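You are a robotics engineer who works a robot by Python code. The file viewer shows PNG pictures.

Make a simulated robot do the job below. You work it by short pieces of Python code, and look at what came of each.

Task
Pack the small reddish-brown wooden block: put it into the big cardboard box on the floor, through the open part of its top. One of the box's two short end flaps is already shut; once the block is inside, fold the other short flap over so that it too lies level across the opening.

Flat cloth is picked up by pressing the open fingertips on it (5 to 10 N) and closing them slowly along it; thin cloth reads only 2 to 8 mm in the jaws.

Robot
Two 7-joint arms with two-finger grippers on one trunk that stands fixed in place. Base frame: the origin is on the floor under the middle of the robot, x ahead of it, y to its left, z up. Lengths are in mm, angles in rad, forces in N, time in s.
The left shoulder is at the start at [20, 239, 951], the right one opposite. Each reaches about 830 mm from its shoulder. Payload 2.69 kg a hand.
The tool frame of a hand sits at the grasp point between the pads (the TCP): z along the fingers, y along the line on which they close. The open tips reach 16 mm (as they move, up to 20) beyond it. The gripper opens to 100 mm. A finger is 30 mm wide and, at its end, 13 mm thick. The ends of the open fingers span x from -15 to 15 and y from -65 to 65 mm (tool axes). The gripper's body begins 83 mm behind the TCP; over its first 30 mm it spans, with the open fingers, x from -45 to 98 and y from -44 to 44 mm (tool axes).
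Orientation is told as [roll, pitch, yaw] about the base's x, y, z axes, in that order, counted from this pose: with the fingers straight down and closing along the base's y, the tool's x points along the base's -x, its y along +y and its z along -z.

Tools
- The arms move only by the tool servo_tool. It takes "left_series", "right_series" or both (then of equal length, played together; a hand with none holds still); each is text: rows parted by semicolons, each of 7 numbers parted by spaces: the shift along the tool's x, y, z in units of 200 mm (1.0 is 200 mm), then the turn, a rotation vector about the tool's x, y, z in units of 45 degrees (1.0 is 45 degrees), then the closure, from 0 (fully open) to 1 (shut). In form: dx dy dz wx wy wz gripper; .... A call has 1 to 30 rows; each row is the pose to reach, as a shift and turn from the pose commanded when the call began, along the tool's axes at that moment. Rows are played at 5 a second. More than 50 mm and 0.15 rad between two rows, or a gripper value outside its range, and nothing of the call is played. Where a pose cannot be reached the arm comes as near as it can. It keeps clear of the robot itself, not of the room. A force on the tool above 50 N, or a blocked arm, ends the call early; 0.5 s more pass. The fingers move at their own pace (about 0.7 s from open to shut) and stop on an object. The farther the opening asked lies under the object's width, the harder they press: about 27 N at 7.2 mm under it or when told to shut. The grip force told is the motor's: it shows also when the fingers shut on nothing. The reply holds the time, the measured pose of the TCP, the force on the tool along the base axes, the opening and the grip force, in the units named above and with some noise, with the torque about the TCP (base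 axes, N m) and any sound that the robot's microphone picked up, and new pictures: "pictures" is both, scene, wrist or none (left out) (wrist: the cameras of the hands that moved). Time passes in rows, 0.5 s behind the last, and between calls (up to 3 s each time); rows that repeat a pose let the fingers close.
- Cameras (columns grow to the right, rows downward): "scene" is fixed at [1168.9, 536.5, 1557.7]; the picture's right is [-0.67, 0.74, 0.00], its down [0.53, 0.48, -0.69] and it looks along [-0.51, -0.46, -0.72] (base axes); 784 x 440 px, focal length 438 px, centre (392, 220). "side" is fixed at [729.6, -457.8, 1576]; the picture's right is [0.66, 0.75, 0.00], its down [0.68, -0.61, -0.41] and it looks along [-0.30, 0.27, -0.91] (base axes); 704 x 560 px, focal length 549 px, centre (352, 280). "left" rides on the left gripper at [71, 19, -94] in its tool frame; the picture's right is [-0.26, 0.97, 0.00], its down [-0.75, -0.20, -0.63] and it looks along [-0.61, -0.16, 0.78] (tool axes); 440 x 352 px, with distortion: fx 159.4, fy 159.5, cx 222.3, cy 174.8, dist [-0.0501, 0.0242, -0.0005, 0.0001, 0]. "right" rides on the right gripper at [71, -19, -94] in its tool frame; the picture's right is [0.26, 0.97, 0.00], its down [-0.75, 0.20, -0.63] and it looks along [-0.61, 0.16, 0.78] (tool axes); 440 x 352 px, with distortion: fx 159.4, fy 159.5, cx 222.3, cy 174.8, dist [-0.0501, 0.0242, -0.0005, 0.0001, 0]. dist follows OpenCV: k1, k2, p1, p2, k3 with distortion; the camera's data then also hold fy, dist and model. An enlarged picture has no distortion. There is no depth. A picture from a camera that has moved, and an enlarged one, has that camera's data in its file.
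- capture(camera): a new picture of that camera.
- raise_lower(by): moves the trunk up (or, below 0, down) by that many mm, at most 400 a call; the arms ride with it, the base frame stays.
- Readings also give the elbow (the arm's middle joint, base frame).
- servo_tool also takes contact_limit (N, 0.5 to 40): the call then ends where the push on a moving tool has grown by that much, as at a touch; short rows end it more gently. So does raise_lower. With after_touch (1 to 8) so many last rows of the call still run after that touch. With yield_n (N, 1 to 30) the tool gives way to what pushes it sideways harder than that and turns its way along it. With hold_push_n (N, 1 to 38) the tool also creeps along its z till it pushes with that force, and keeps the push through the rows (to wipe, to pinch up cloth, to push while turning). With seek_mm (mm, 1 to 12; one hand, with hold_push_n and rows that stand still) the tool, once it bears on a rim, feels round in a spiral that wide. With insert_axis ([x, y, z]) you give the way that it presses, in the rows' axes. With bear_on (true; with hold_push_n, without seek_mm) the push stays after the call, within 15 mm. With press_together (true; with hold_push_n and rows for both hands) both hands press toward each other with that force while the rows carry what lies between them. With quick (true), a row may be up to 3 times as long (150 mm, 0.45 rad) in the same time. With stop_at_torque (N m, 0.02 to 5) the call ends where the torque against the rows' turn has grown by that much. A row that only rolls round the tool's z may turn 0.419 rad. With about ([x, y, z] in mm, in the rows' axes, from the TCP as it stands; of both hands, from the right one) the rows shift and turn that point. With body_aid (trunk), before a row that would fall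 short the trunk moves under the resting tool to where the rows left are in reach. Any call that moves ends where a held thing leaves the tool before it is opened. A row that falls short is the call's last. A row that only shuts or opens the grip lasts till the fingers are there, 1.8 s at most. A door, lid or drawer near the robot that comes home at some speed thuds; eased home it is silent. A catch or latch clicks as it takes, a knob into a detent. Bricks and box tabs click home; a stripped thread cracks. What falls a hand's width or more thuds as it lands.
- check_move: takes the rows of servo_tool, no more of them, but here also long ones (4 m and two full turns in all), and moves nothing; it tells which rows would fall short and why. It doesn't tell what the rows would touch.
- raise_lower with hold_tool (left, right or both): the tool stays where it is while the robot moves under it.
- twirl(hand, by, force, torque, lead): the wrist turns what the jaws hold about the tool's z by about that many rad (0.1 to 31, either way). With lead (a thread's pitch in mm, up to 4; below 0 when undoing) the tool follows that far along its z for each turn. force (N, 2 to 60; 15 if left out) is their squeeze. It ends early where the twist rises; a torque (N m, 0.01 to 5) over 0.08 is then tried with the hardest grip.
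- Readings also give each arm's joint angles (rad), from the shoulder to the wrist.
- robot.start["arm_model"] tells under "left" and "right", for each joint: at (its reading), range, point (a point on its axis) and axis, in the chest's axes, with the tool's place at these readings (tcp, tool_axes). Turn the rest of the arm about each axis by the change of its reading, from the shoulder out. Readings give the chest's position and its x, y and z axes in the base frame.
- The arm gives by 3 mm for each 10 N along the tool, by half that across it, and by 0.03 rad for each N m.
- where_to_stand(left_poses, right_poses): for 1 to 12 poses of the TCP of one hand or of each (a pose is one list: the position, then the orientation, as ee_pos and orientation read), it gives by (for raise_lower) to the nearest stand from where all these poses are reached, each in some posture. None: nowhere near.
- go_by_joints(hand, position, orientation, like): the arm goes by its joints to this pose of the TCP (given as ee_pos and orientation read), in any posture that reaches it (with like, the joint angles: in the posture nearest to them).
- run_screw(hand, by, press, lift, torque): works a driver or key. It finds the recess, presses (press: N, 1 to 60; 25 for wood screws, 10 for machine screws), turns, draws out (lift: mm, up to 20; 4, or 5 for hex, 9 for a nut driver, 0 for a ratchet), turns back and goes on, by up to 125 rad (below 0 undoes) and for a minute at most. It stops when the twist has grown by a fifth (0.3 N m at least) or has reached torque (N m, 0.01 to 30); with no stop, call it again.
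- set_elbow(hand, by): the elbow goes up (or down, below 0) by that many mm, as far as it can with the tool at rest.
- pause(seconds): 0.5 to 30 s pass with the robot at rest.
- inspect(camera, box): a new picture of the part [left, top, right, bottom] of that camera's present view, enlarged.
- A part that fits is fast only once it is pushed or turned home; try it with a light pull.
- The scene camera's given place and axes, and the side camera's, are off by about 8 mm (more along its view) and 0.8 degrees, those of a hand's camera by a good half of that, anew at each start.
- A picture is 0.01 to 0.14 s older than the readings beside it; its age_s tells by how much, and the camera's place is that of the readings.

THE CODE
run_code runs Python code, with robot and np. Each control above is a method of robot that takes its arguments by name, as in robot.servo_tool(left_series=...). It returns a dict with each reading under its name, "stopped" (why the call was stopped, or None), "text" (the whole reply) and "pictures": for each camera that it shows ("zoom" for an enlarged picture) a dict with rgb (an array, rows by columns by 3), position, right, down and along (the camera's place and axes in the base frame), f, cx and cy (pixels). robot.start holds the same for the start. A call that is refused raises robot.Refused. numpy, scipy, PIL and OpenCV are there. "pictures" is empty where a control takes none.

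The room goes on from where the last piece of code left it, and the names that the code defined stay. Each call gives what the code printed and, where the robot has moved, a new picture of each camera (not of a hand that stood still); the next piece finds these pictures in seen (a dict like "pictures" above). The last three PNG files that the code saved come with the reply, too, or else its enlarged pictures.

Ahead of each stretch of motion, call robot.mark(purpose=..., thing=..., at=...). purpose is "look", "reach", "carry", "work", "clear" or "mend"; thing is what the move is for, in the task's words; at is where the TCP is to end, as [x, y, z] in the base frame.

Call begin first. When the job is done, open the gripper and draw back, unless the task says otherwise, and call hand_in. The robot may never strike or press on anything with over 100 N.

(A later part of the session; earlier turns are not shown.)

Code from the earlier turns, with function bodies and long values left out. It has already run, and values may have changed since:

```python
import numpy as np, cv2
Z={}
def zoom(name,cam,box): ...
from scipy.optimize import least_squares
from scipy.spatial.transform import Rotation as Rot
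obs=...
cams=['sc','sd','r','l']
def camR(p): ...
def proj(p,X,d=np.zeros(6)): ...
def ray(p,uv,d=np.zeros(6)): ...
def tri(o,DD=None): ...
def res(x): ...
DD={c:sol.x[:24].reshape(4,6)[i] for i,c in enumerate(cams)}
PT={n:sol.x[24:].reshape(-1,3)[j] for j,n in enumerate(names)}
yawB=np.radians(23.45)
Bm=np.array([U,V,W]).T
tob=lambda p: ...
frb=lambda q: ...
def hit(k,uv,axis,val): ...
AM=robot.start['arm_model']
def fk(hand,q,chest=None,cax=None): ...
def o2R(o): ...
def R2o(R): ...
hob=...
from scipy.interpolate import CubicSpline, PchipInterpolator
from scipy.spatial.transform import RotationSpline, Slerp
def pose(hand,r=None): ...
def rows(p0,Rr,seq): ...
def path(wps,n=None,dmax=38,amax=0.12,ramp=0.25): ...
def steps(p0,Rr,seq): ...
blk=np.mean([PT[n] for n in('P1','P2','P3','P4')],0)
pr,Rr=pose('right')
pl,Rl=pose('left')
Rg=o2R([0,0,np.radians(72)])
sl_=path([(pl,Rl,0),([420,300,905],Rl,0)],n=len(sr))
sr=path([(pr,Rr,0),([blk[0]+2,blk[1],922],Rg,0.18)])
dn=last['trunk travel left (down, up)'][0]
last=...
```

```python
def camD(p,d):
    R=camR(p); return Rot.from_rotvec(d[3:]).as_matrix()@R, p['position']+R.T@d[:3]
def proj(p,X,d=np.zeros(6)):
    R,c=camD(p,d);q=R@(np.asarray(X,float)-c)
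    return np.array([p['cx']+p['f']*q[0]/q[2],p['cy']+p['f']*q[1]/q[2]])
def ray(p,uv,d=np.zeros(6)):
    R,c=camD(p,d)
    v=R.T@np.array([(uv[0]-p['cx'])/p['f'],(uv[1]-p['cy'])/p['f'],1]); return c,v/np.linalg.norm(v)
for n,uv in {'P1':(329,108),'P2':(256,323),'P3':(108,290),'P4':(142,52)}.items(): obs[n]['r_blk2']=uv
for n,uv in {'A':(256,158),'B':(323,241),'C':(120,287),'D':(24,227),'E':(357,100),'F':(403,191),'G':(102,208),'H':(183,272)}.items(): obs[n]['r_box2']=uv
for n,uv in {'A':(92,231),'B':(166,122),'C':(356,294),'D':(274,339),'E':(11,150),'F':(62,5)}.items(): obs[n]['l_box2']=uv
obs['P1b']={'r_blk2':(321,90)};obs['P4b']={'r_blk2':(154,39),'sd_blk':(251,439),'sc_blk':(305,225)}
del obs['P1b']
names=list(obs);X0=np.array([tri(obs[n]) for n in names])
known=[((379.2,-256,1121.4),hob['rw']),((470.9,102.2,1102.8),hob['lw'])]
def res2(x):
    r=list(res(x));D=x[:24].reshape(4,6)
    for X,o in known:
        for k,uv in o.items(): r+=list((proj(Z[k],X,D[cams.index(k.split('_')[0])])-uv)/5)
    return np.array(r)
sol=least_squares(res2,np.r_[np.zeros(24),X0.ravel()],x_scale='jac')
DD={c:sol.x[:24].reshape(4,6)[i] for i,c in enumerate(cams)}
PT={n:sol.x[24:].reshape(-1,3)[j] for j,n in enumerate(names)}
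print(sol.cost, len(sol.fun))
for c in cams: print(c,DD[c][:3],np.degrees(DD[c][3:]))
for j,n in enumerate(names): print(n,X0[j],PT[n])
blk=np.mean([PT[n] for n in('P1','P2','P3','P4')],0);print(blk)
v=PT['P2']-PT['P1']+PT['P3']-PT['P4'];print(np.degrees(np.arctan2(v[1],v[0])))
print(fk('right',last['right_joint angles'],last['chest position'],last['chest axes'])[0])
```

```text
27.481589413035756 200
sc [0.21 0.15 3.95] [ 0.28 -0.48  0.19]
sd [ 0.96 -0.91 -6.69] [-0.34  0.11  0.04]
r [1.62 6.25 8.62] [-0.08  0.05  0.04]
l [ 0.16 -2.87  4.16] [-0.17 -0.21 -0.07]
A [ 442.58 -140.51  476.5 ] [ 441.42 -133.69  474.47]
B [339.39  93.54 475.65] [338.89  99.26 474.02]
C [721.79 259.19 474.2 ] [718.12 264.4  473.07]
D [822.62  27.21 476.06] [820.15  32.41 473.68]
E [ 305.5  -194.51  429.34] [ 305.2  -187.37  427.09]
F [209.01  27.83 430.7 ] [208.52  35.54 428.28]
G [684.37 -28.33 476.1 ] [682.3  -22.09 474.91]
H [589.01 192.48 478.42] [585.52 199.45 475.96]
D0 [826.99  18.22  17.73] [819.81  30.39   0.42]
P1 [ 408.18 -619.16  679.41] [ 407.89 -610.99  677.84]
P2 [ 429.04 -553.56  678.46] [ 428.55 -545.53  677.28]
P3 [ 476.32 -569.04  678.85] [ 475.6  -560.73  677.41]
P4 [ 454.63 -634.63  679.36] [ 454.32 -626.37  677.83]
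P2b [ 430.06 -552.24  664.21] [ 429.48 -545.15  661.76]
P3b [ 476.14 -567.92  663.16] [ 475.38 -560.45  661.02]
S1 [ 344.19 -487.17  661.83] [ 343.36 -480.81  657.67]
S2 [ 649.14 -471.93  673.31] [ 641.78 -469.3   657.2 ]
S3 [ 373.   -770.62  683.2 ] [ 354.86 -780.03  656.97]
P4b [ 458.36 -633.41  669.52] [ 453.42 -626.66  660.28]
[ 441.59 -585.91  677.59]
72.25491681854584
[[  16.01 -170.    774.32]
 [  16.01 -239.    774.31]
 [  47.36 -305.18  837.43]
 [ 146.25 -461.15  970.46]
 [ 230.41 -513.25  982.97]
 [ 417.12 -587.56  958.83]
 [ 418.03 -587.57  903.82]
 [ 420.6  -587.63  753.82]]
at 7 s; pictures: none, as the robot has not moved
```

```python
O=(PT['A']+PT['B'])/2; O[2]=0; O[1]-=1.5
def toolR(tilt,az,ref=None):
    # tool z points toward box azimuth az (deg), tilt deg below level; least rotation from the grasp pose
    t=Bm@np.array([np.cos(np.radians(tilt))*np.cos(np.radians(az)),np.cos(np.radians(tilt))*np.sin(np.radians(az)),-np.sin(np.radians(tilt))])
    ref=o2R([0,0,yawB+np.radians(az)]) if ref is None else ref
    ax=np.cross(ref[:,2],t);s=np.linalg.norm(ax)
    return ref if s<1e-9 else Rot.from_rotvec(ax/s*np.arctan2(s,ref[:,2]@t)).as_matrix()@ref
pr,Rr=pose('right')
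G0=np.array([441.8,-588,682.])
for z in (300,280,265,250,230,200,150):
    seq=[(G0,Rg,1),([450,-480,750],Rg,1),(frb([100,6,600]),Rg,1),(frb([100,6,400]),Rg,1),(frb([100,6,z]),Rg,1)]
    print(z,robot.check_move(right_series=rows(pr,Rr,seq))['text'])
seq=[(G0,Rg,1),(frb([100,6,600]),Rg,1),(frb([100,6,280]),Rg,1),(frb([100,6,560]),Rg,1),(frb([-60,-170,540]),toolR(50,75),1),(frb([-110,-175,400]),toolR(15,78),1),(frb([-110,-88,395]),toolR(15,78),1),(frb([-20,-85,585]),toolR(35,70),1),(frb([110,-70,490]),toolR(60,70),1)]
print(robot.check_move(right_series=rows(pr,Rr,seq))['text'])
```

```text
300 every row is in reach
280 every row is in reach
265 every row is in reach
250 every row is in reach
230 right hand would fall short: row 5 (row 5: the arm would meet the robot's body; short by 21.0 mm and 0.0 rad; no clear posture reaches the last pose from here; it does with the tool turned by [0.244, -0.471, 0.0] rad about the base axes; with body_aid the robot looks for a place from which the rows are in reach)
200 right hand would fall short: row 5 (row 5: joint 2 at its end (1 is at the shoulder); short by 35.0 mm and 0.0 rad; no clear posture reaches the last pose from here; with body_aid the robot looks for a place from which the rows are in reach)
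150 right hand would fall short: row 5 (row 5: the arm would meet the robot's body; short by 101.0 mm and 0.0 rad; no clear posture reaches the last pose from here; with body_aid the robot looks for a place from which the rows are in reach)
every row is in reach
at 7 s; pictures: scene, side
```

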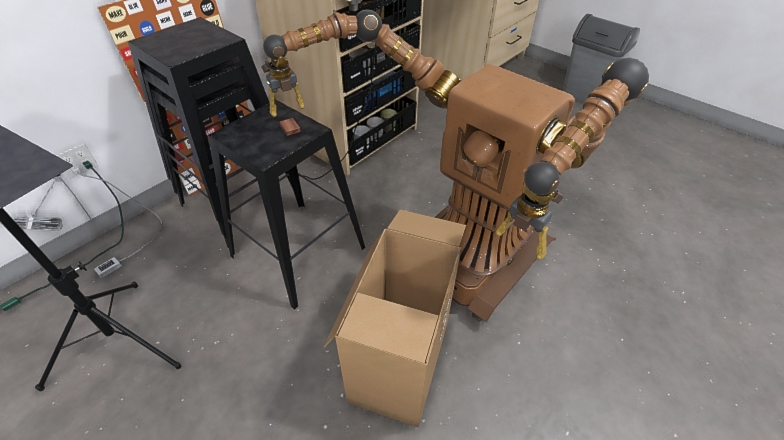

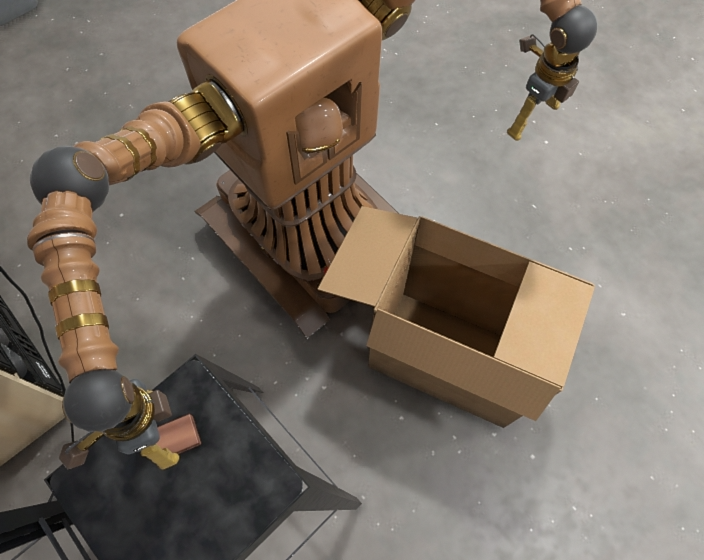

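```python
robot.mark(purpose='reach',thing='small reddish-brown wooden block',at=list(G0))
pr,_=pose('right')
seq=path([(pr,Rg,0.18),(G0,Rg,0.24)],n=5)
seq+=[(G0,Rg,0.24),(G0,Rg,0.65)]
last=robot.servo_tool(right_series=rows(pr,Rg,seq));print(last['text'])
```

```text
time: 9.1
left_ee_pos: [417.3, 300.2, 728.5]
left_orientation: [0.002, 0.002, -0.001]
left_wrist_force: [0.0, 0.0, 0.6]
left_mean force: [0.04, 0.09, -0.33]
left_ft_torque: [-0.02, -0.01, -0.02]
left_finger_gap: 100.1
left_grasp_force: 0.1
left_joint angles: [2.873, 0.267, 0.03, 1.852, -0.312, -1.026, 0.117]
left_elbow: [132.3, 324.0, 1066.9]
right_ee_pos: [441.7, -589.6, 681.8]
right_orientation: [0.001, 0.003, 1.255]
right_wrist_force: [0.0, -0.3, 0.3]
right_mean force: [0.19, -0.19, 0.14]
right_ft_torque: [-0.01, -0.03, -0.01]
right_finger_gap: 50.0
right_grasp_force: 27.4
right_joint angles: [2.615, 0.796, -0.084, 1.169, -0.635, -1.279, -1.609]
right_elbow: [157.9, -470.0, 954.5]
right joints allow a turn about the tool's z of: [5.411, -1.571]
trunk travel left (down, up): [0.0, 690.0]
chest position: [12.3, -0.2, 773.8]
chest axes: [[0.9999, 0.0, -0.0172], [0.0, 1.0, 0.0001], [0.0172, -0.0001, 0.9999]]
at 9 s; pictures: scene, right, side
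```

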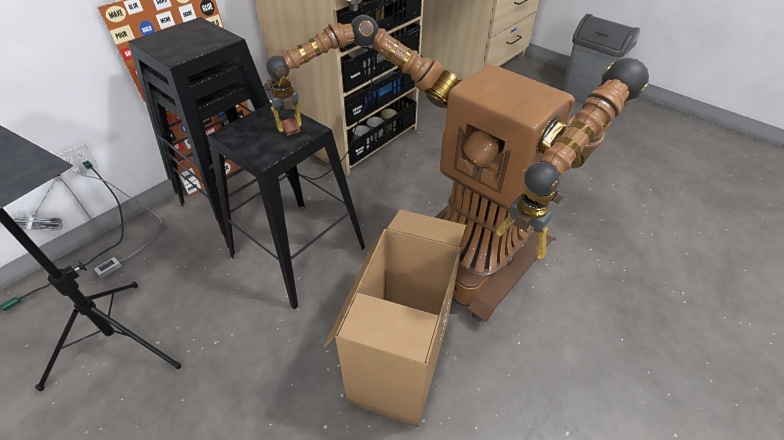

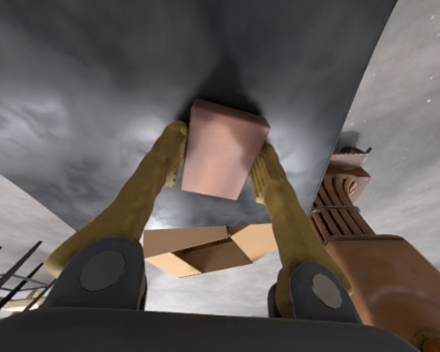

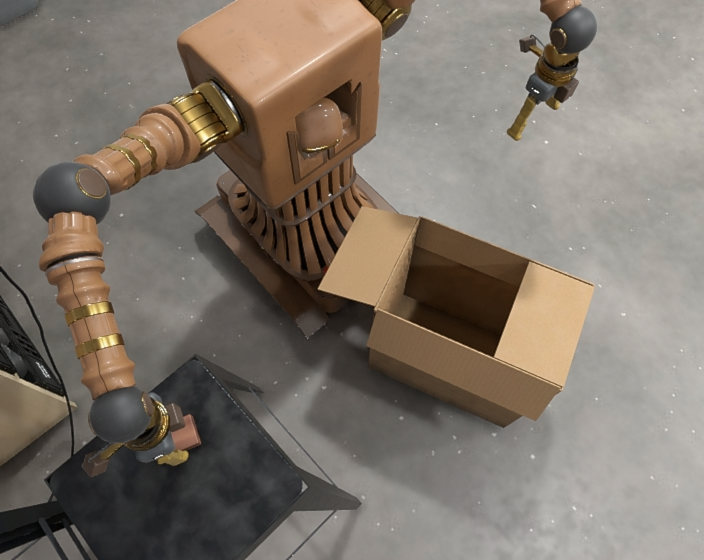

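```python
robot.mark(purpose='carry',thing='small reddish-brown wooden block',at=list(frb([103,6,270])))
g=0.65
T1=frb([103,6,385])
seq=path([(G0,Rg,g),(G0+[0,8,30],Rg,g),([446,-500,742],Rg,g),([458,-330,725],Rg,g),([474,-90,635],Rg,g),(frb([98,-6,545]),Rg,g),(frb([103,6,470]),Rg,g),(T1,Rg,g)],n=28,ramp=0.18)
print(steps(G0,Rg,seq));s=rows(G0,Rg,seq)
c=robot.check_move(right_series=s)['text'];print(c)
if 'every row' in c:
    last=robot.servo_tool(right_series=s);print(last['text'])
    print(tob(last['right_ee_pos']),tob(last['right_elbow']))
```

```text
(28, np.float64(39.27193453717684), 0.0)
every row is in reach
time: 15.8
left_ee_pos: [417.6, 300.3, 727.6]
left_orientation: [0.0, 0.002, -0.001]
left_wrist_force: [0.3, 0.3, 0.8]
left_ft_torque: [0.04, 0.0, -0.02]
left_finger_gap: 100.1
left_grasp_force: 0.0
left_joint angles: [2.875, 0.267, 0.03, 1.85, -0.311, -1.03, 0.117]
left_elbow: [129.3, 324.6, 1066.5]
right_ee_pos: [481.3, 25.7, 384.3]
right_orientation: [0.001, 0.001, 1.255]
right_wrist_force: [0.8, -0.6, 0.3]
right_ft_torque: [0.0, 0.02, 0.01]
right_finger_gap: 50.0
right_grasp_force: 26.3
right_joint angles: [1.759, -0.295, 0.48, 1.155, -0.675, -0.716, -0.337]
right_elbow: [324.0, -133.2, 807.7]
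right joints allow a turn about the tool's z of: [0.524, -2.793]
trunk travel left (down, up): [0.0, 690.0]
chest position: [13.0, -0.7, 772.7]
chest axes: [[0.9999, 0.0001, -0.0173], [-0.0001, 1.0, 0.0], [0.0173, 0.0, 0.9999]]
[101.3    4.48 384.3 ] [-106.25  -78.7   807.7 ]
at 16 s; pictures: scene, right, side
```

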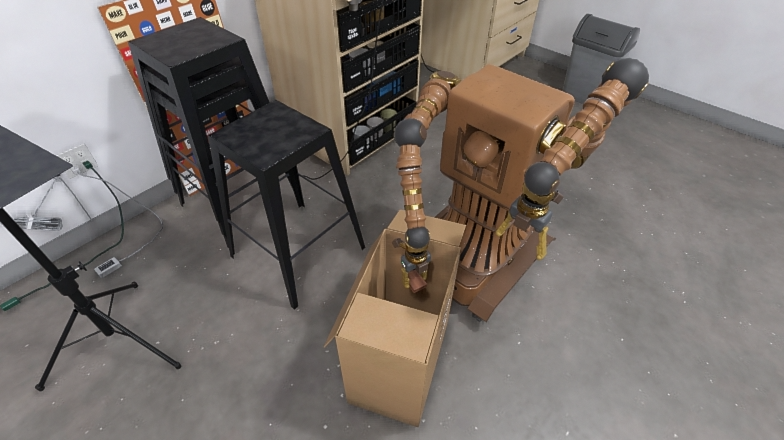

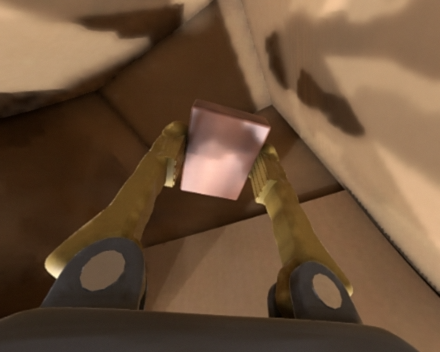

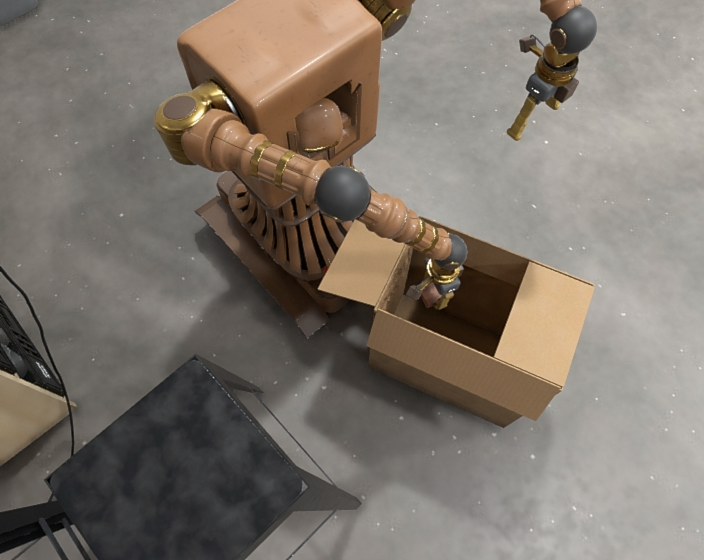

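```python
T2=frb([99,4,254])
robot.mark(purpose='carry',thing='small reddish-brown wooden block',at=list(T2))
seq=path([(T1,Rg,g),(T2,Rg,g)],n=8,ramp=0.3)
s=rows(T1,Rg,seq)
c=robot.check_move(right_series=s)['text'];print(c)
if 'every row' in c:
    last=robot.servo_tool(right_series=s);print(last['text'])
    print(tob(last['right_ee_pos']),tob(last['right_elbow']))
    zoom('sd_b3','side',[305,180,615,440]);zoom('sc_b3','scene',[300,190,500,440]);zoom('l_b3','left',[0,0,260,235])
```

```text
every row is in reach
time: 17.9
left_ee_pos: [417.6, 300.3, 727.7]
left_orientation: [0.0, 0.002, -0.001]
left_wrist_force: [-0.2, 0.6, 0.2]
left_ft_torque: [0.0, 0.03, 0.05]
left_finger_gap: 100.1
left_grasp_force: 0.0
left_joint angles: [2.875, 0.267, 0.03, 1.85, -0.311, -1.028, 0.117]
left_elbow: [129.3, 324.6, 1066.5]
right_ee_pos: [478.6, 21.7, 253.9]
right_orientation: [0.003, 0.003, 1.255]
right_wrist_force: [-0.5, 0.0, -0.7]
right_ft_torque: [-0.03, 0.0, 0.01]
right_finger_gap: 50.0
right_grasp_force: 26.6
right_joint angles: [1.312, -0.349, 0.372, 0.681, -0.705, -0.737, -0.457]
right_elbow: [301.6, -118.0, 669.9]
right joints allow a turn about the tool's z of: [0.175, -2.443]
trunk travel left (down, up): [0.0, 690.0]
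chest position: [13.0, -0.7, 772.7]
chest axes: [[0.9999, 0.0001, -0.0173], [-0.0001, 1.0, -0.0001], [0.0173, 0.0001, 0.9999]]
[ 97.23   1.88 253.9 ] [-120.75  -55.84  669.9 ]
sd_b3 {'position': array([ 729.6, -457.8, 1576. ]), 'right': array([0.66, 0.75, 0.  ]), 'down': array([ 0.68, -0.61, -0.41]), 'along': array([-0.3 ,  0.27, -0.91]), 'f': 1182.8, 'cx': 119.4, 'cy': 215.4, 'age_s': 0.061, 'rgb': (560, 704, 3)}
sc_b3 {'position': array([1168.9,  536.5, 1557.7]), 'right': array([-0.67,  0.74,  0.  ]), 'down': array([ 0.53,  0.48, -0.69]), 'along': array([-0.51, -0.46, -0.72]), 'f': 771.2, 'cx': 377.9, 'cy': 52.8, 'age_s': 0.081, 'rgb': (440, 784, 3)}
l_b3 {'position': array([348.1, 318.4, 823.3]), 'right': array([0.26, 0.97, 0.  ]), 'down': array([ 0.75, -0.2 ,  0.63]), 'along': array([ 0.6 , -0.16, -0.78]), 'f': 232.8, 'cx': 334.8, 'cy': 260.9, 'age_s': 0.033, 'rgb': (351, 440, 3)}
at 18 s; pictures: scene, right, side, sd_b3.png, sc_b3.png, l_b3.png
```

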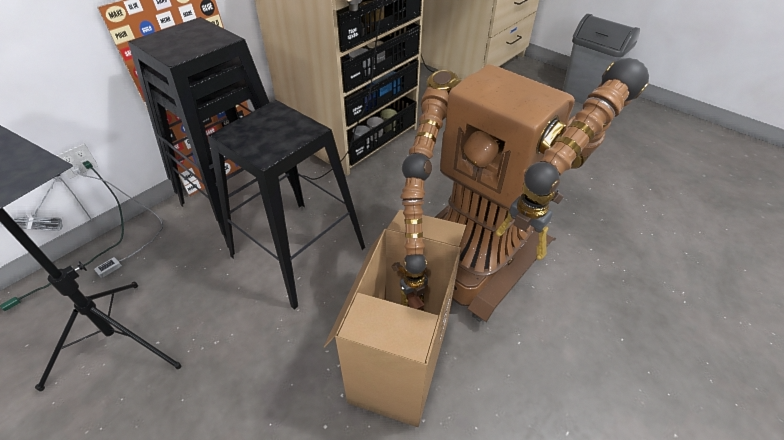

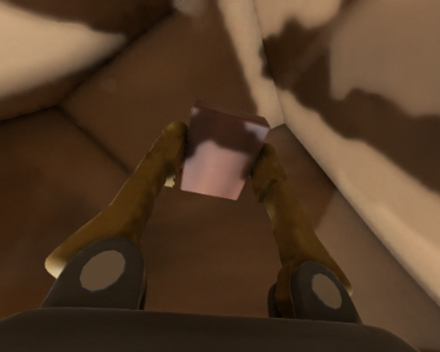

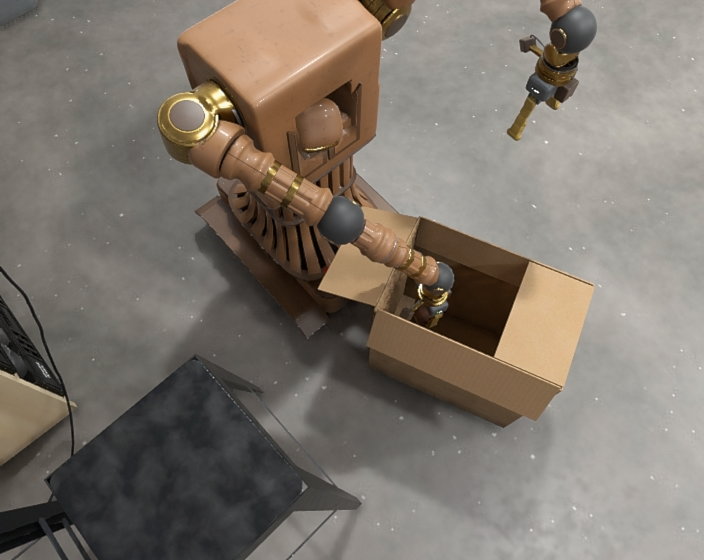

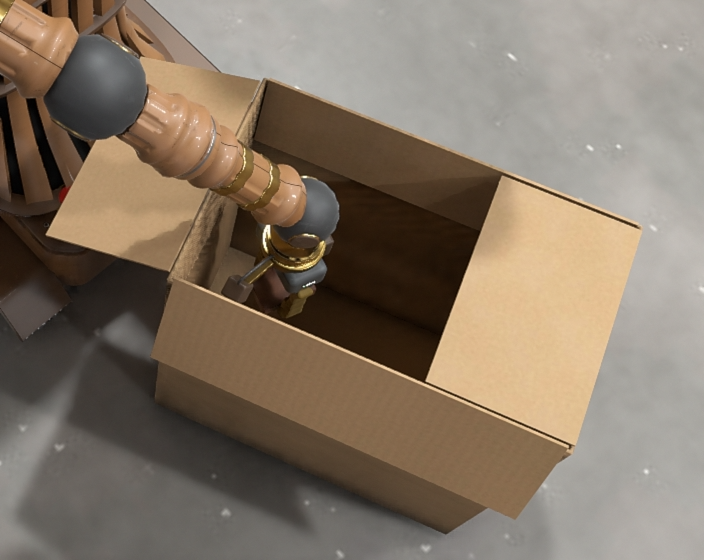

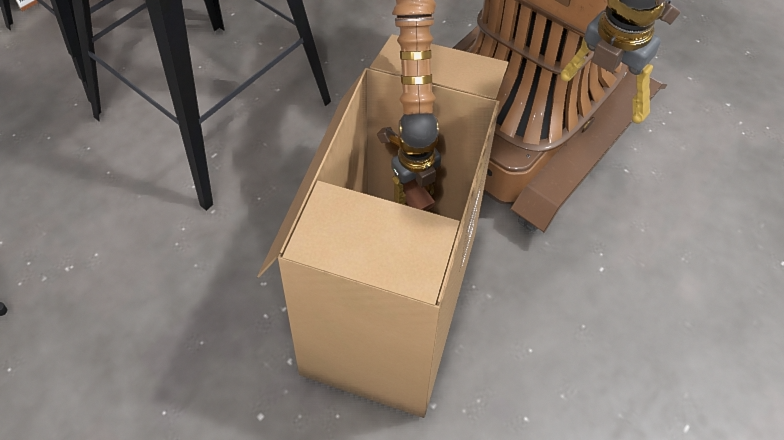

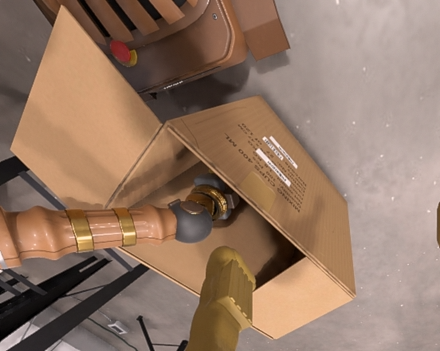

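```python
robot.mark(purpose='clear',thing='small reddish-brown wooden block',at=list(T2))
last=robot.servo_tool(right_series=rows(T2,Rg,[(T2,Rg,0.28)]));print(last['text'])
zoom('r_in','right',[110,20,330,196])
```

```text
time: 19.1
left_ee_pos: [417.6, 300.3, 727.6]
left_orientation: [0.0, 0.002, -0.001]
left_wrist_force: [-0.6, 0.8, 0.2]
left_mean force: [-0.12, 0.01, 0.09]
left_ft_torque: [-0.01, 0.02, 0.01]
left_finger_gap: 100.1
left_grasp_force: 0.0
left_joint angles: [2.875, 0.267, 0.03, 1.85, -0.311, -1.028, 0.117]
left_elbow: [129.3, 324.6, 1066.5]
right_ee_pos: [479.2, 20.4, 252.2]
right_orientation: [0.002, 0.001, 1.252]
right_wrist_force: [0.5, 0.0, 0.2]
right_mean force: [-0.1, 0.23, 0.0]
right_ft_torque: [0.02, -0.01, 0.01]
right_finger_gap: 71.5
right_grasp_force: 0.1
right_joint angles: [1.302, -0.347, 0.374, 0.66, -0.703, -0.747, -0.469]
right_elbow: [299.0, -118.1, 668.7]
right joints allow a turn about the tool's z of: [0.175, -2.443]
trunk travel left (down, up): [0.0, 690.0]
chest position: [13.0, -0.7, 772.7]
chest axes: [[0.9999, 0.0001, -0.0173], [-0.0001, 1.0, 0.0], [0.0173, 0.0, 0.9999]]
heard: thud
r_in {'position': array([475.6, -49.9, 347.3]), 'right': array([-1.  ,  0.06,  0.  ]), 'down': array([0.05, 0.78, 0.63]), 'along': array([ 0.03,  0.63, -0.78]), 'f': 310.2, 'cx': 224.6, 'cy': 308.5, 'age_s': 0.019, 'rgb': (351, 440, 3)}
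at 19 s; pictures: scene, right, side, r_in.png
```

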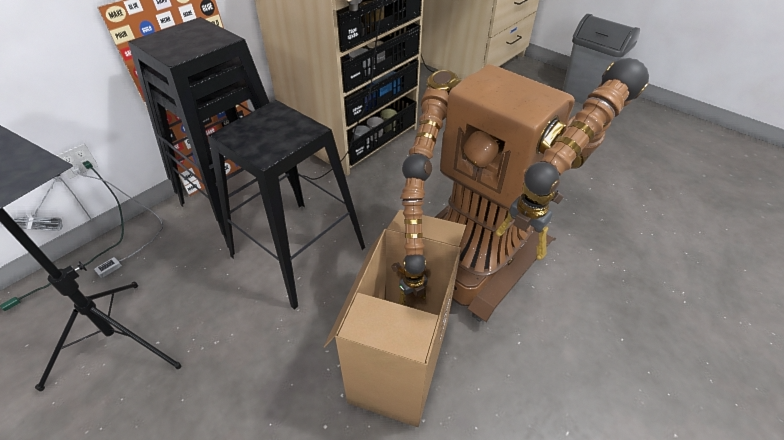

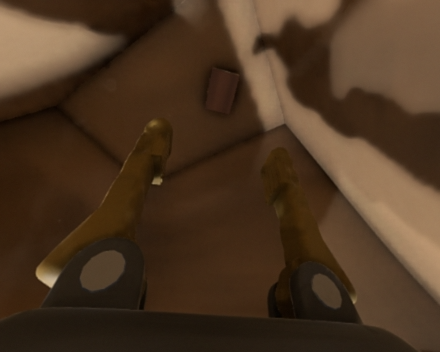

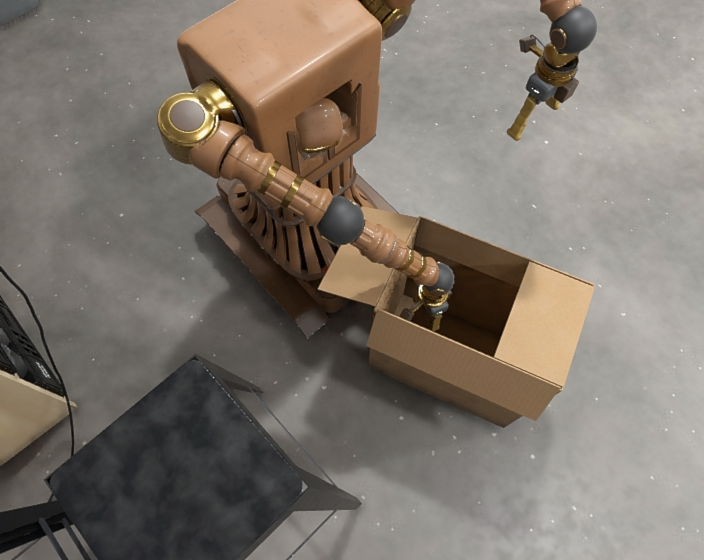

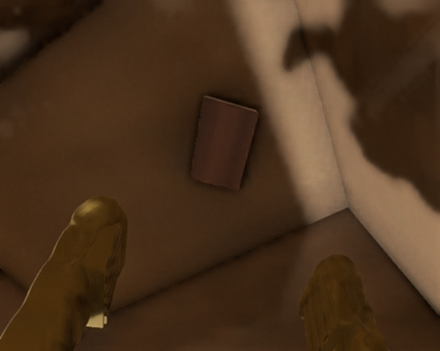

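```python
def boxpts(x,y,z,n=5): return np.array(np.meshgrid(np.linspace(*x,n),np.linspace(*y,n),np.linspace(*z,n))).reshape(3,-1).T
fing=np.array([[x,y*(13+(18-z)*0.36),z] for z in np.linspace(-80,18,30) for x in(-15,0,15) for y in(-1,-.5,0,.5,1)])
body=np.r_[boxpts((-32,32),(-62,62),(-125,-83)),boxpts((-68,-30),(-22,22),(-135,-90)),boxpts((60,100),(-44,2),(-125,-83)),boxpts((-38,38),(-38,38),(-240,-125))]
def dplate(P,o,a,b):
    o,a,b=map(lambda x:np.array(x,float),(o,a,b));q=P-o
    s=np.clip(q@a/(a@a),0,1);t=np.clip(q@b/(b@b),0,1)
    return np.linalg.norm(q-np.outer(s,a)-np.outer(t,b),axis=1).min()
H=474
plates=[((0,-128,0),(0,256,0),(0,0,H)),((0,-128,0),(415,0,0),(0,0,H)),((0,128,0),(415,0,0),(0,0,H)),((267,-122,H+1),(148,0,0),(0,244,0)),((0,-128,H),(415,0,0),(0,-51,-114)),((0,125,H),(415,0,0),(0,-20,-110))]
def flap(phi): return ((0,-122,H),(0,244,0),(152*np.cos(np.radians(phi)),0,152*np.sin(np.radians(phi))))
def cloud(c,p,R): return (c@R.T+p-O)@Bm
def dseg(P,a,b):
    a=np.array(a,float);b=np.array(b,float);t=np.clip((P-a)@(b-a)/((b-a)@(b-a)),0,1);return np.linalg.norm(P-a-np.outer(t,b-a),axis=1).min()
foot=tri({'sd_stool':(563,153),'sc_box':(327,103)},DD);print('stool foot',foot)
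def dstool(P): return min(dplate(P,(343,-481,658),(299,11,0),(11,-299,0)),dseg(P,(343,-481,658),foot),dplate(P,(343,-481,658),(299,11,0),(0,7,-75)),dplate(P,(343,-481,658),(11,-299,0),(-7,0,-75)))
ch,ca=last['chest position'],last['chest axes']
q0=np.array(last['right_joint angles']);off=np.array(last['right_ee_pos'])-fk('right',q0,ch,ca)[0][7];print(off)
lo,hi=np.array(AM['right']['range']).T
def ik(p,R,q):
    def f(x):
        P,Rt=fk('right',x,ch,ca);return np.r_[P[7]+off-p,300*Rot.from_matrix(Rt@R.T).as_rotvec(),3*(x-q)]
    return least_squares(f,np.clip(q,lo+.051,hi-.051),bounds=(lo+.05,hi-.05)).x
def mix(Ra,Rb,t): return Slerp([0,1],Rot.from_matrix([Ra,Rb]))(t).as_matrix()
Ru=toolR(17,76)
wp=[(T2,Rg,.28),(frb([104,6,440]),Rg,1),(frb([100,-5,515]),mix(Rg,Ru,.08),1),(frb([50,-80,545]),mix(Rg,Ru,.32),1),(frb([-35,-155,515]),mix(Rg,Ru,.6),1),(frb([-98,-180,445]),mix(Rg,Ru,.88),1),(frb([-112,-168,400]),Ru,1)]
seqA=path(wp,n=26,ramp=0.18);print(steps(T2,Rg,seqA))
q=q0
for p,R,gg in seqA:
    c=cloud(np.r_[fing,body],p,R);q=ik(p,R,q);P=fk('right',q,ch,ca)[0]+off
    fa=np.r_[np.linspace(P[3],P[5],12),np.linspace(P[5],P[7],8)]
    print(tob(p).round(),'box %.0f flap %.0f stool %.0f'%(min(dplate(c,*pl_) for pl_ in plates),dplate(c,*flap(197.7)),dstool(fa)),P[3].round(),q)
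print(robot.check_move(right_series=rows(T2,Rg,seqA))['text'])
```

```text
stool foot [ 288.69 -417.8     6.51]
[ 7.19 -0.68 -9.05]
(26, np.float64(33.67514435601095), 0.0949998536054786)
[ 99.   4. 259.] box 28 flap 46 stool 362 [ 305. -119.  660.] [ 1.31 -0.35  0.39  0.65 -0.69 -0.78 -0.48]
[100.   5. 270.] box 29 flap 47 stool 362 [ 311. -120.  675.] [ 1.36 -0.35  0.39  0.71 -0.69 -0.76 -0.46]
[101.   5. 288.] box 29 flap 47 stool 362 [ 317. -122.  695.] [ 1.43 -0.34  0.4   0.8  -0.68 -0.75 -0.44]
[101.   6. 312.] box 30 flap 48 stool 364 [ 323. -124.  721.] [ 1.52 -0.33  0.42  0.9  -0.68 -0.74 -0.41]
[102.   6. 341.] box 30 flap 35 stool 367 [ 327. -126.  751.] [ 1.62 -0.32  0.44  0.99 -0.66 -0.74 -0.39]
[103.   6. 371.] box 30 flap 35 stool 372 [ 328. -130.  778.] [ 1.7  -0.31  0.47  1.07 -0.65 -0.75 -0.38]
[103.   6. 401.] box 32 flap 37 stool 377 [ 327. -134.  804.] [ 1.79 -0.29  0.5   1.14 -0.64 -0.77 -0.37]
[104.   6. 431.] box 50 flap 54 stool 383 [ 324. -138.  828.] [ 1.86 -0.28  0.53  1.19 -0.62 -0.79 -0.37]
[104.   5. 463.] box 73 flap 73 stool 384 [ 322. -150.  853.] [ 1.94 -0.23  0.57  1.25 -0.61 -0.8  -0.39]
[102.   0. 497.] box 81 flap 81 stool 383 [ 318. -169.  878.] [ 2.02 -0.17  0.61  1.32 -0.6  -0.8  -0.42]
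[ 99.  -7. 518.] box 84 flap 84 stool 375 [ 316. -190.  893.] [ 2.06 -0.1   0.64  1.39 -0.59 -0.78 -0.46]
[ 89. -24. 530.] box 80 flap 80 stool 353 [ 316. -229.  904.] [ 2.09  0.02  0.67  1.49 -0.6  -0.72 -0.53]
[ 72. -49. 540.] box 71 flap 71 stool 322 [ 311. -278.  908.] [ 2.11  0.17  0.68  1.6  -0.62 -0.66 -0.62]
[ 54. -75. 545.] box 62 flap 62 stool 284 [ 303. -328.  903.] [ 2.11  0.33  0.7   1.69 -0.64 -0.63 -0.72]
[ 35. -97. 543.] box 50 flap 52 stool 244 [ 292. -373.  888.] [ 2.08  0.48  0.72  1.75 -0.65 -0.62 -0.84]
[  13. -118.  537.] box 39 flap 41 stool 200 [ 275. -417.  866.] [ 2.04  0.64  0.74  1.8  -0.66 -0.62 -0.97]
[ -10. -138.  528.] box 33 flap 36 stool 157 [ 254. -455.  840.] [ 1.98  0.79  0.77  1.83 -0.65 -0.64 -1.12]
[ -31. -153.  517.] box 38 flap 41 stool 119 [ 233. -483.  813.] [ 1.89  0.92  0.82  1.84 -0.61 -0.68 -1.29]
[ -49. -163.  505.] box 45 flap 42 stool 86 [ 214. -501.  788.] [ 1.79  1.01  0.88  1.82 -0.55 -0.73 -1.46]
[ -67. -173.  489.] box 56 flap 43 stool 60 [ 200. -512.  765.] [ 1.68  1.07  0.94  1.78 -0.47 -0.78 -1.65]
[ -83. -180.  470.] box 70 flap 41 stool 45 [ 191. -517.  745.] [ 1.55  1.1   0.99  1.72 -0.37 -0.85 -1.84]
[ -96. -181.  449.] box 80 flap 35 stool 35 [ 188. -516.  725.] [ 1.42  1.1   1.04  1.65 -0.27 -0.92 -2.02]
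[-104. -177.  431.] box 86 flap 30 stool 32 [ 191. -511.  706.] [ 1.32  1.07  1.08  1.58 -0.2  -0.98 -2.15]
[-108. -173.  415.] box 90 flap 30 stool 30 [ 195. -505.  691.] [ 1.24  1.04  1.11  1.52 -0.15 -1.03 -2.24]
[-111. -170.  405.] box 92 flap 32 stool 30 [ 197. -500.  680.] [ 1.19  1.02  1.12  1.47 -0.12 -1.06 -2.3 ]
[-112. -168.  400.] box 93 flap 34 stool 30 [ 199. -498.  676.] [ 1.17  1.    1.13  1.45 -0.11 -1.07 -2.32]
every row is in reach
at 19 s; pictures: scene, side
```

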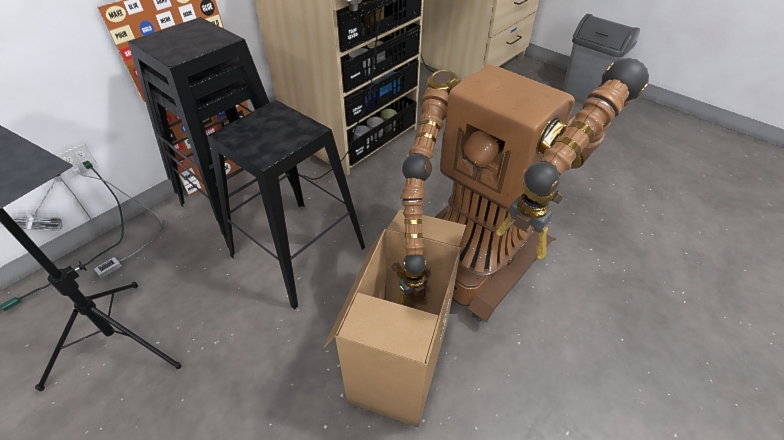

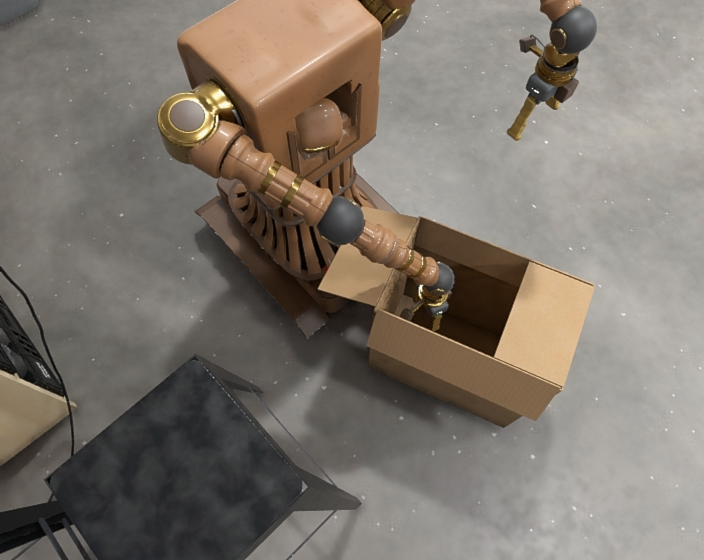

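```python
pl,Rl=pose('left');ql0=np.array(last['left_joint angles']);offl=pl-fk('left',ql0,ch,ca)[0][7];print(offl);offl=np.array([9,0,-7.])
def ikl(p,R,q):
    def f(x):
        P,Rt=fk('left',x,ch,ca);return np.r_[P[7]+offl-p,300*Rot.from_matrix(Rt@R.T).as_rotvec(),3*(x-q)]
    return least_squares(f,np.clip(q,lo+.051,hi-.051),bounds=(lo+.05,hi-.05)).x
def LR(tilt,az,yaw): return toolR(tilt,az,o2R([0,0,np.radians(yaw)]))
def dbody(c):
    P=c@Bm.T+O
    d1=np.linalg.norm(np.maximum(np.abs(P-[0,0,700])-[125,165,185],0),axis=1).min()
    d2=np.linalg.norm(np.maximum(np.abs(P[:,:2])-[70,90],0),axis=1).min()-60
    return d1,d2
def arcp(phi,v,r=116): return frb([r*np.cos(np.radians(phi)),v,H+r*np.sin(np.radians(phi))])
for az in(-95,-110,-120):
  for yaw in(-60,-40,70,100):
    Ru=LR(20,az,yaw)
    wp=[(pl,Rl,0),(frb([20,240,570]),mix(Rl,Ru,.5),1),(frb([-85,175,415]),Ru,1),(frb([-100,88,392]),Ru,1),(arcp(170,86),LR(22,az+3,yaw),1),(arcp(135,84),LR(27,(az-80)/2,yaw),1),(arcp(100,82),LR(33,-80,yaw),1),(arcp(55,78),LR(45,-75,yaw),1),(arcp(9,72),LR(58,-75,yaw),1)]
    seq=path(wp,n=40);q=ql0;Q=[];db=[];err=0
    for p,R,gg in seq:
        q=ikl(p,R,q);Q.append(q);db.append(dbody(cloud(np.r_[fing,body],p,R)));err=max(err,np.linalg.norm(fk('left',q,ch,ca)[0][7]+offl-p))
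    print(az,yaw,'rot %.2f'%Rot.from_matrix(Rl.T@Ru).magnitude(),np.min(Q,0),np.max(Q,0),np.min(db,0),round(err,1))
    print('   ',robot.check_move(left_series=rows(pl,Rl,wp[1:]),right_series=rows(T2,Rg,[(frb([103,6,520]),Rg,.28)]+[([410,-260,650],Rg,.28)]*7))['text'])
```

```text
[16.39  0.51 -7.84]
-95 -60 rot 1.56 [ 1.38  0.25 -0.08  1.82 -1.48 -1.04 -1.25] [2.92 0.87 0.68 2.46 0.12 0.94 0.49] [19.52 16.1 ] 37.9
    left hand would fall short: row 1, 2, 3, 5, 6 (row 1: joint 4 at its end (1 is at the shoulder); short by 23.0 mm and 0.087 rad; another posture of the arm reaches the last pose; with body_aid the robot looks for a place from which the rows are in reach)
-95 -40 rot 1.39 [ 1.33  0.26 -0.01  1.82 -1.52 -1.04 -1.04] [2.92 1.   0.74 2.46 0.25 0.87 0.35] [ 4.93 -5.05] 38.2
    left hand would fall short: row 2, 5, 6 (row 2: joint 4 at its end (1 is at the shoulder); short by 199.0 mm and 0.698 rad; another posture of the arm reaches the last pose; with body_aid the robot looks for a place from which the rows are in reach)
-95 70 rot 1.67 [ 0.3   0.27 -0.01  1.81 -0.3  -1.05 -0.72] [2.84 1.3  1.96 2.46 1.08 1.09 0.26] [12.26 14.7 ] 36.8
    left hand would fall short: row 5, 6 (row 5: joint 4 at its end (1 is at the shoulder); short by 50.0 mm and 0.105 rad; another posture of the arm reaches the last pose; with body_aid the robot looks for a place from which the rows are in reach)
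-95 100 rot 2.03 [ 0.5   0.2  -0.02  1.81 -0.3  -1.05 -1.83] [ 2.84  1.27  1.57  2.46  2.81 -0.11  0.38] [17.23 18.76] 38.0
    left hand would fall short: row 5, 6 (row 5: joint 4 at its end (1 is at the shoulder); short by 50.0 mm and 0.105 rad; another posture of the arm reaches the last pose; with body_aid the robot looks for a place from which the rows are in reach)
-110 -60 rot 1.56 [ 0.75  0.27 -0.02  1.82 -0.92 -1.04 -2.4 ] [2.92 1.32 1.43 2.46 1.12 0.59 0.11] [35.91 31.89] 28.7
    left hand would fall short: row 5, 6 (row 5: joint 4 at its end (1 is at the shoulder); short by 12.0 mm and 0.052 rad; another posture of the arm reaches the last pose; with body_aid the robot looks for a place from which the rows are in reach)
-110 -40 rot 1.38 [ 0.8   0.27 -0.    1.82 -0.7  -1.04 -2.25] [2.9  1.29 1.36 2.46 1.19 0.64 0.11] [10.03 10.6 ] 28.1
    left hand would fall short: row 5, 6 (row 5: joint 4 at its end (1 is at the shoulder); short by 12.0 mm and 0.052 rad; another posture of the arm reaches the last pose; with body_aid the robot looks for a place from which the rows are in reach)
-110 70 rot 1.67 [ 0.92  0.27  0.02  1.81 -0.3  -1.05 -0.63] [2.84 1.09 1.67 2.46 1.13 0.93 0.28] [41.61 40.01] 28.8
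    left hand would fall short: row 5, 6 (row 5: joint 4 at its end (1 is at the shoulder); short by 12.0 mm and 0.035 rad; another posture of the arm reaches the last pose; with body_aid the robot looks for a place from which the rows are in reach)
-110 100 rot 2.03 [ 0.79  0.27  0.01  1.81 -0.3  -1.06 -0.15] [2.84 1.01 1.8  2.46 1.11 1.   0.44] [47.2  47.71] 28.4
    left hand would fall short: row 5, 6 (row 5: joint 4 at its end (1 is at the shoulder); short by 12.0 mm and 0.052 rad; another posture of the arm reaches the last pose; with body_aid the robot looks for a place from which the rows are in reach)
-120 -60 rot 1.56 [ 1.02  0.27  0.02  1.82 -0.66 -1.04 -1.99] [2.9  1.24 1.18 2.46 0.82 0.54 0.11] [41.42 40.03] 25.3
    left hand would fall short: row 6 (row 6: joint 4 at its end (1 is at the shoulder); short by 56.0 mm and 0.314 rad; another posture of the arm reaches the last pose; with body_aid the robot looks for a place from which the rows are in reach)
-120 -40 rot 1.38 [ 1.04  0.27  0.04  1.82 -0.52 -1.05 -1.82] [2.88 1.19 1.14 2.46 0.96 0.57 0.11] [23.65 19.86] 25.8
    left hand would fall short: row 6 (row 6: joint 4 at its end (1 is at the shoulder); short by 56.0 mm and 0.314 rad; another posture of the arm reaches the last pose; with body_aid the robot looks for a place from which the rows are in reach)
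-120 70 rot 1.67 [ 1.26  0.27  0.03  1.81 -0.3  -1.06 -0.53] [2.84 0.99 1.42 2.46 1.18 0.76 0.31] [58.08 54.41] 25.7
    left hand would fall short: row 6 (row 6: joint 4 at its end (1 is at the shoulder); short by 56.0 mm and 0.314 rad; another posture of the arm reaches the last pose; with body_aid the robot looks for a place from which the rows are in reach)
-120 100 rot 2.03 [ 1.24  0.27  0.01  1.81 -0.3  -1.06 -0.06] [2.84 1.   1.55 2.46 1.16 0.85 0.5 ] [61.83 57.26] 25.8
    left hand would fall short: row 6 (row 6: joint 4 at its end (1 is at the shoulder); short by 56.0 mm and 0.332 rad; another posture of the arm reaches the last pose; with body_aid the robot looks for a place from which the rows are in reach)
at 19 s; pictures: scene, side
```

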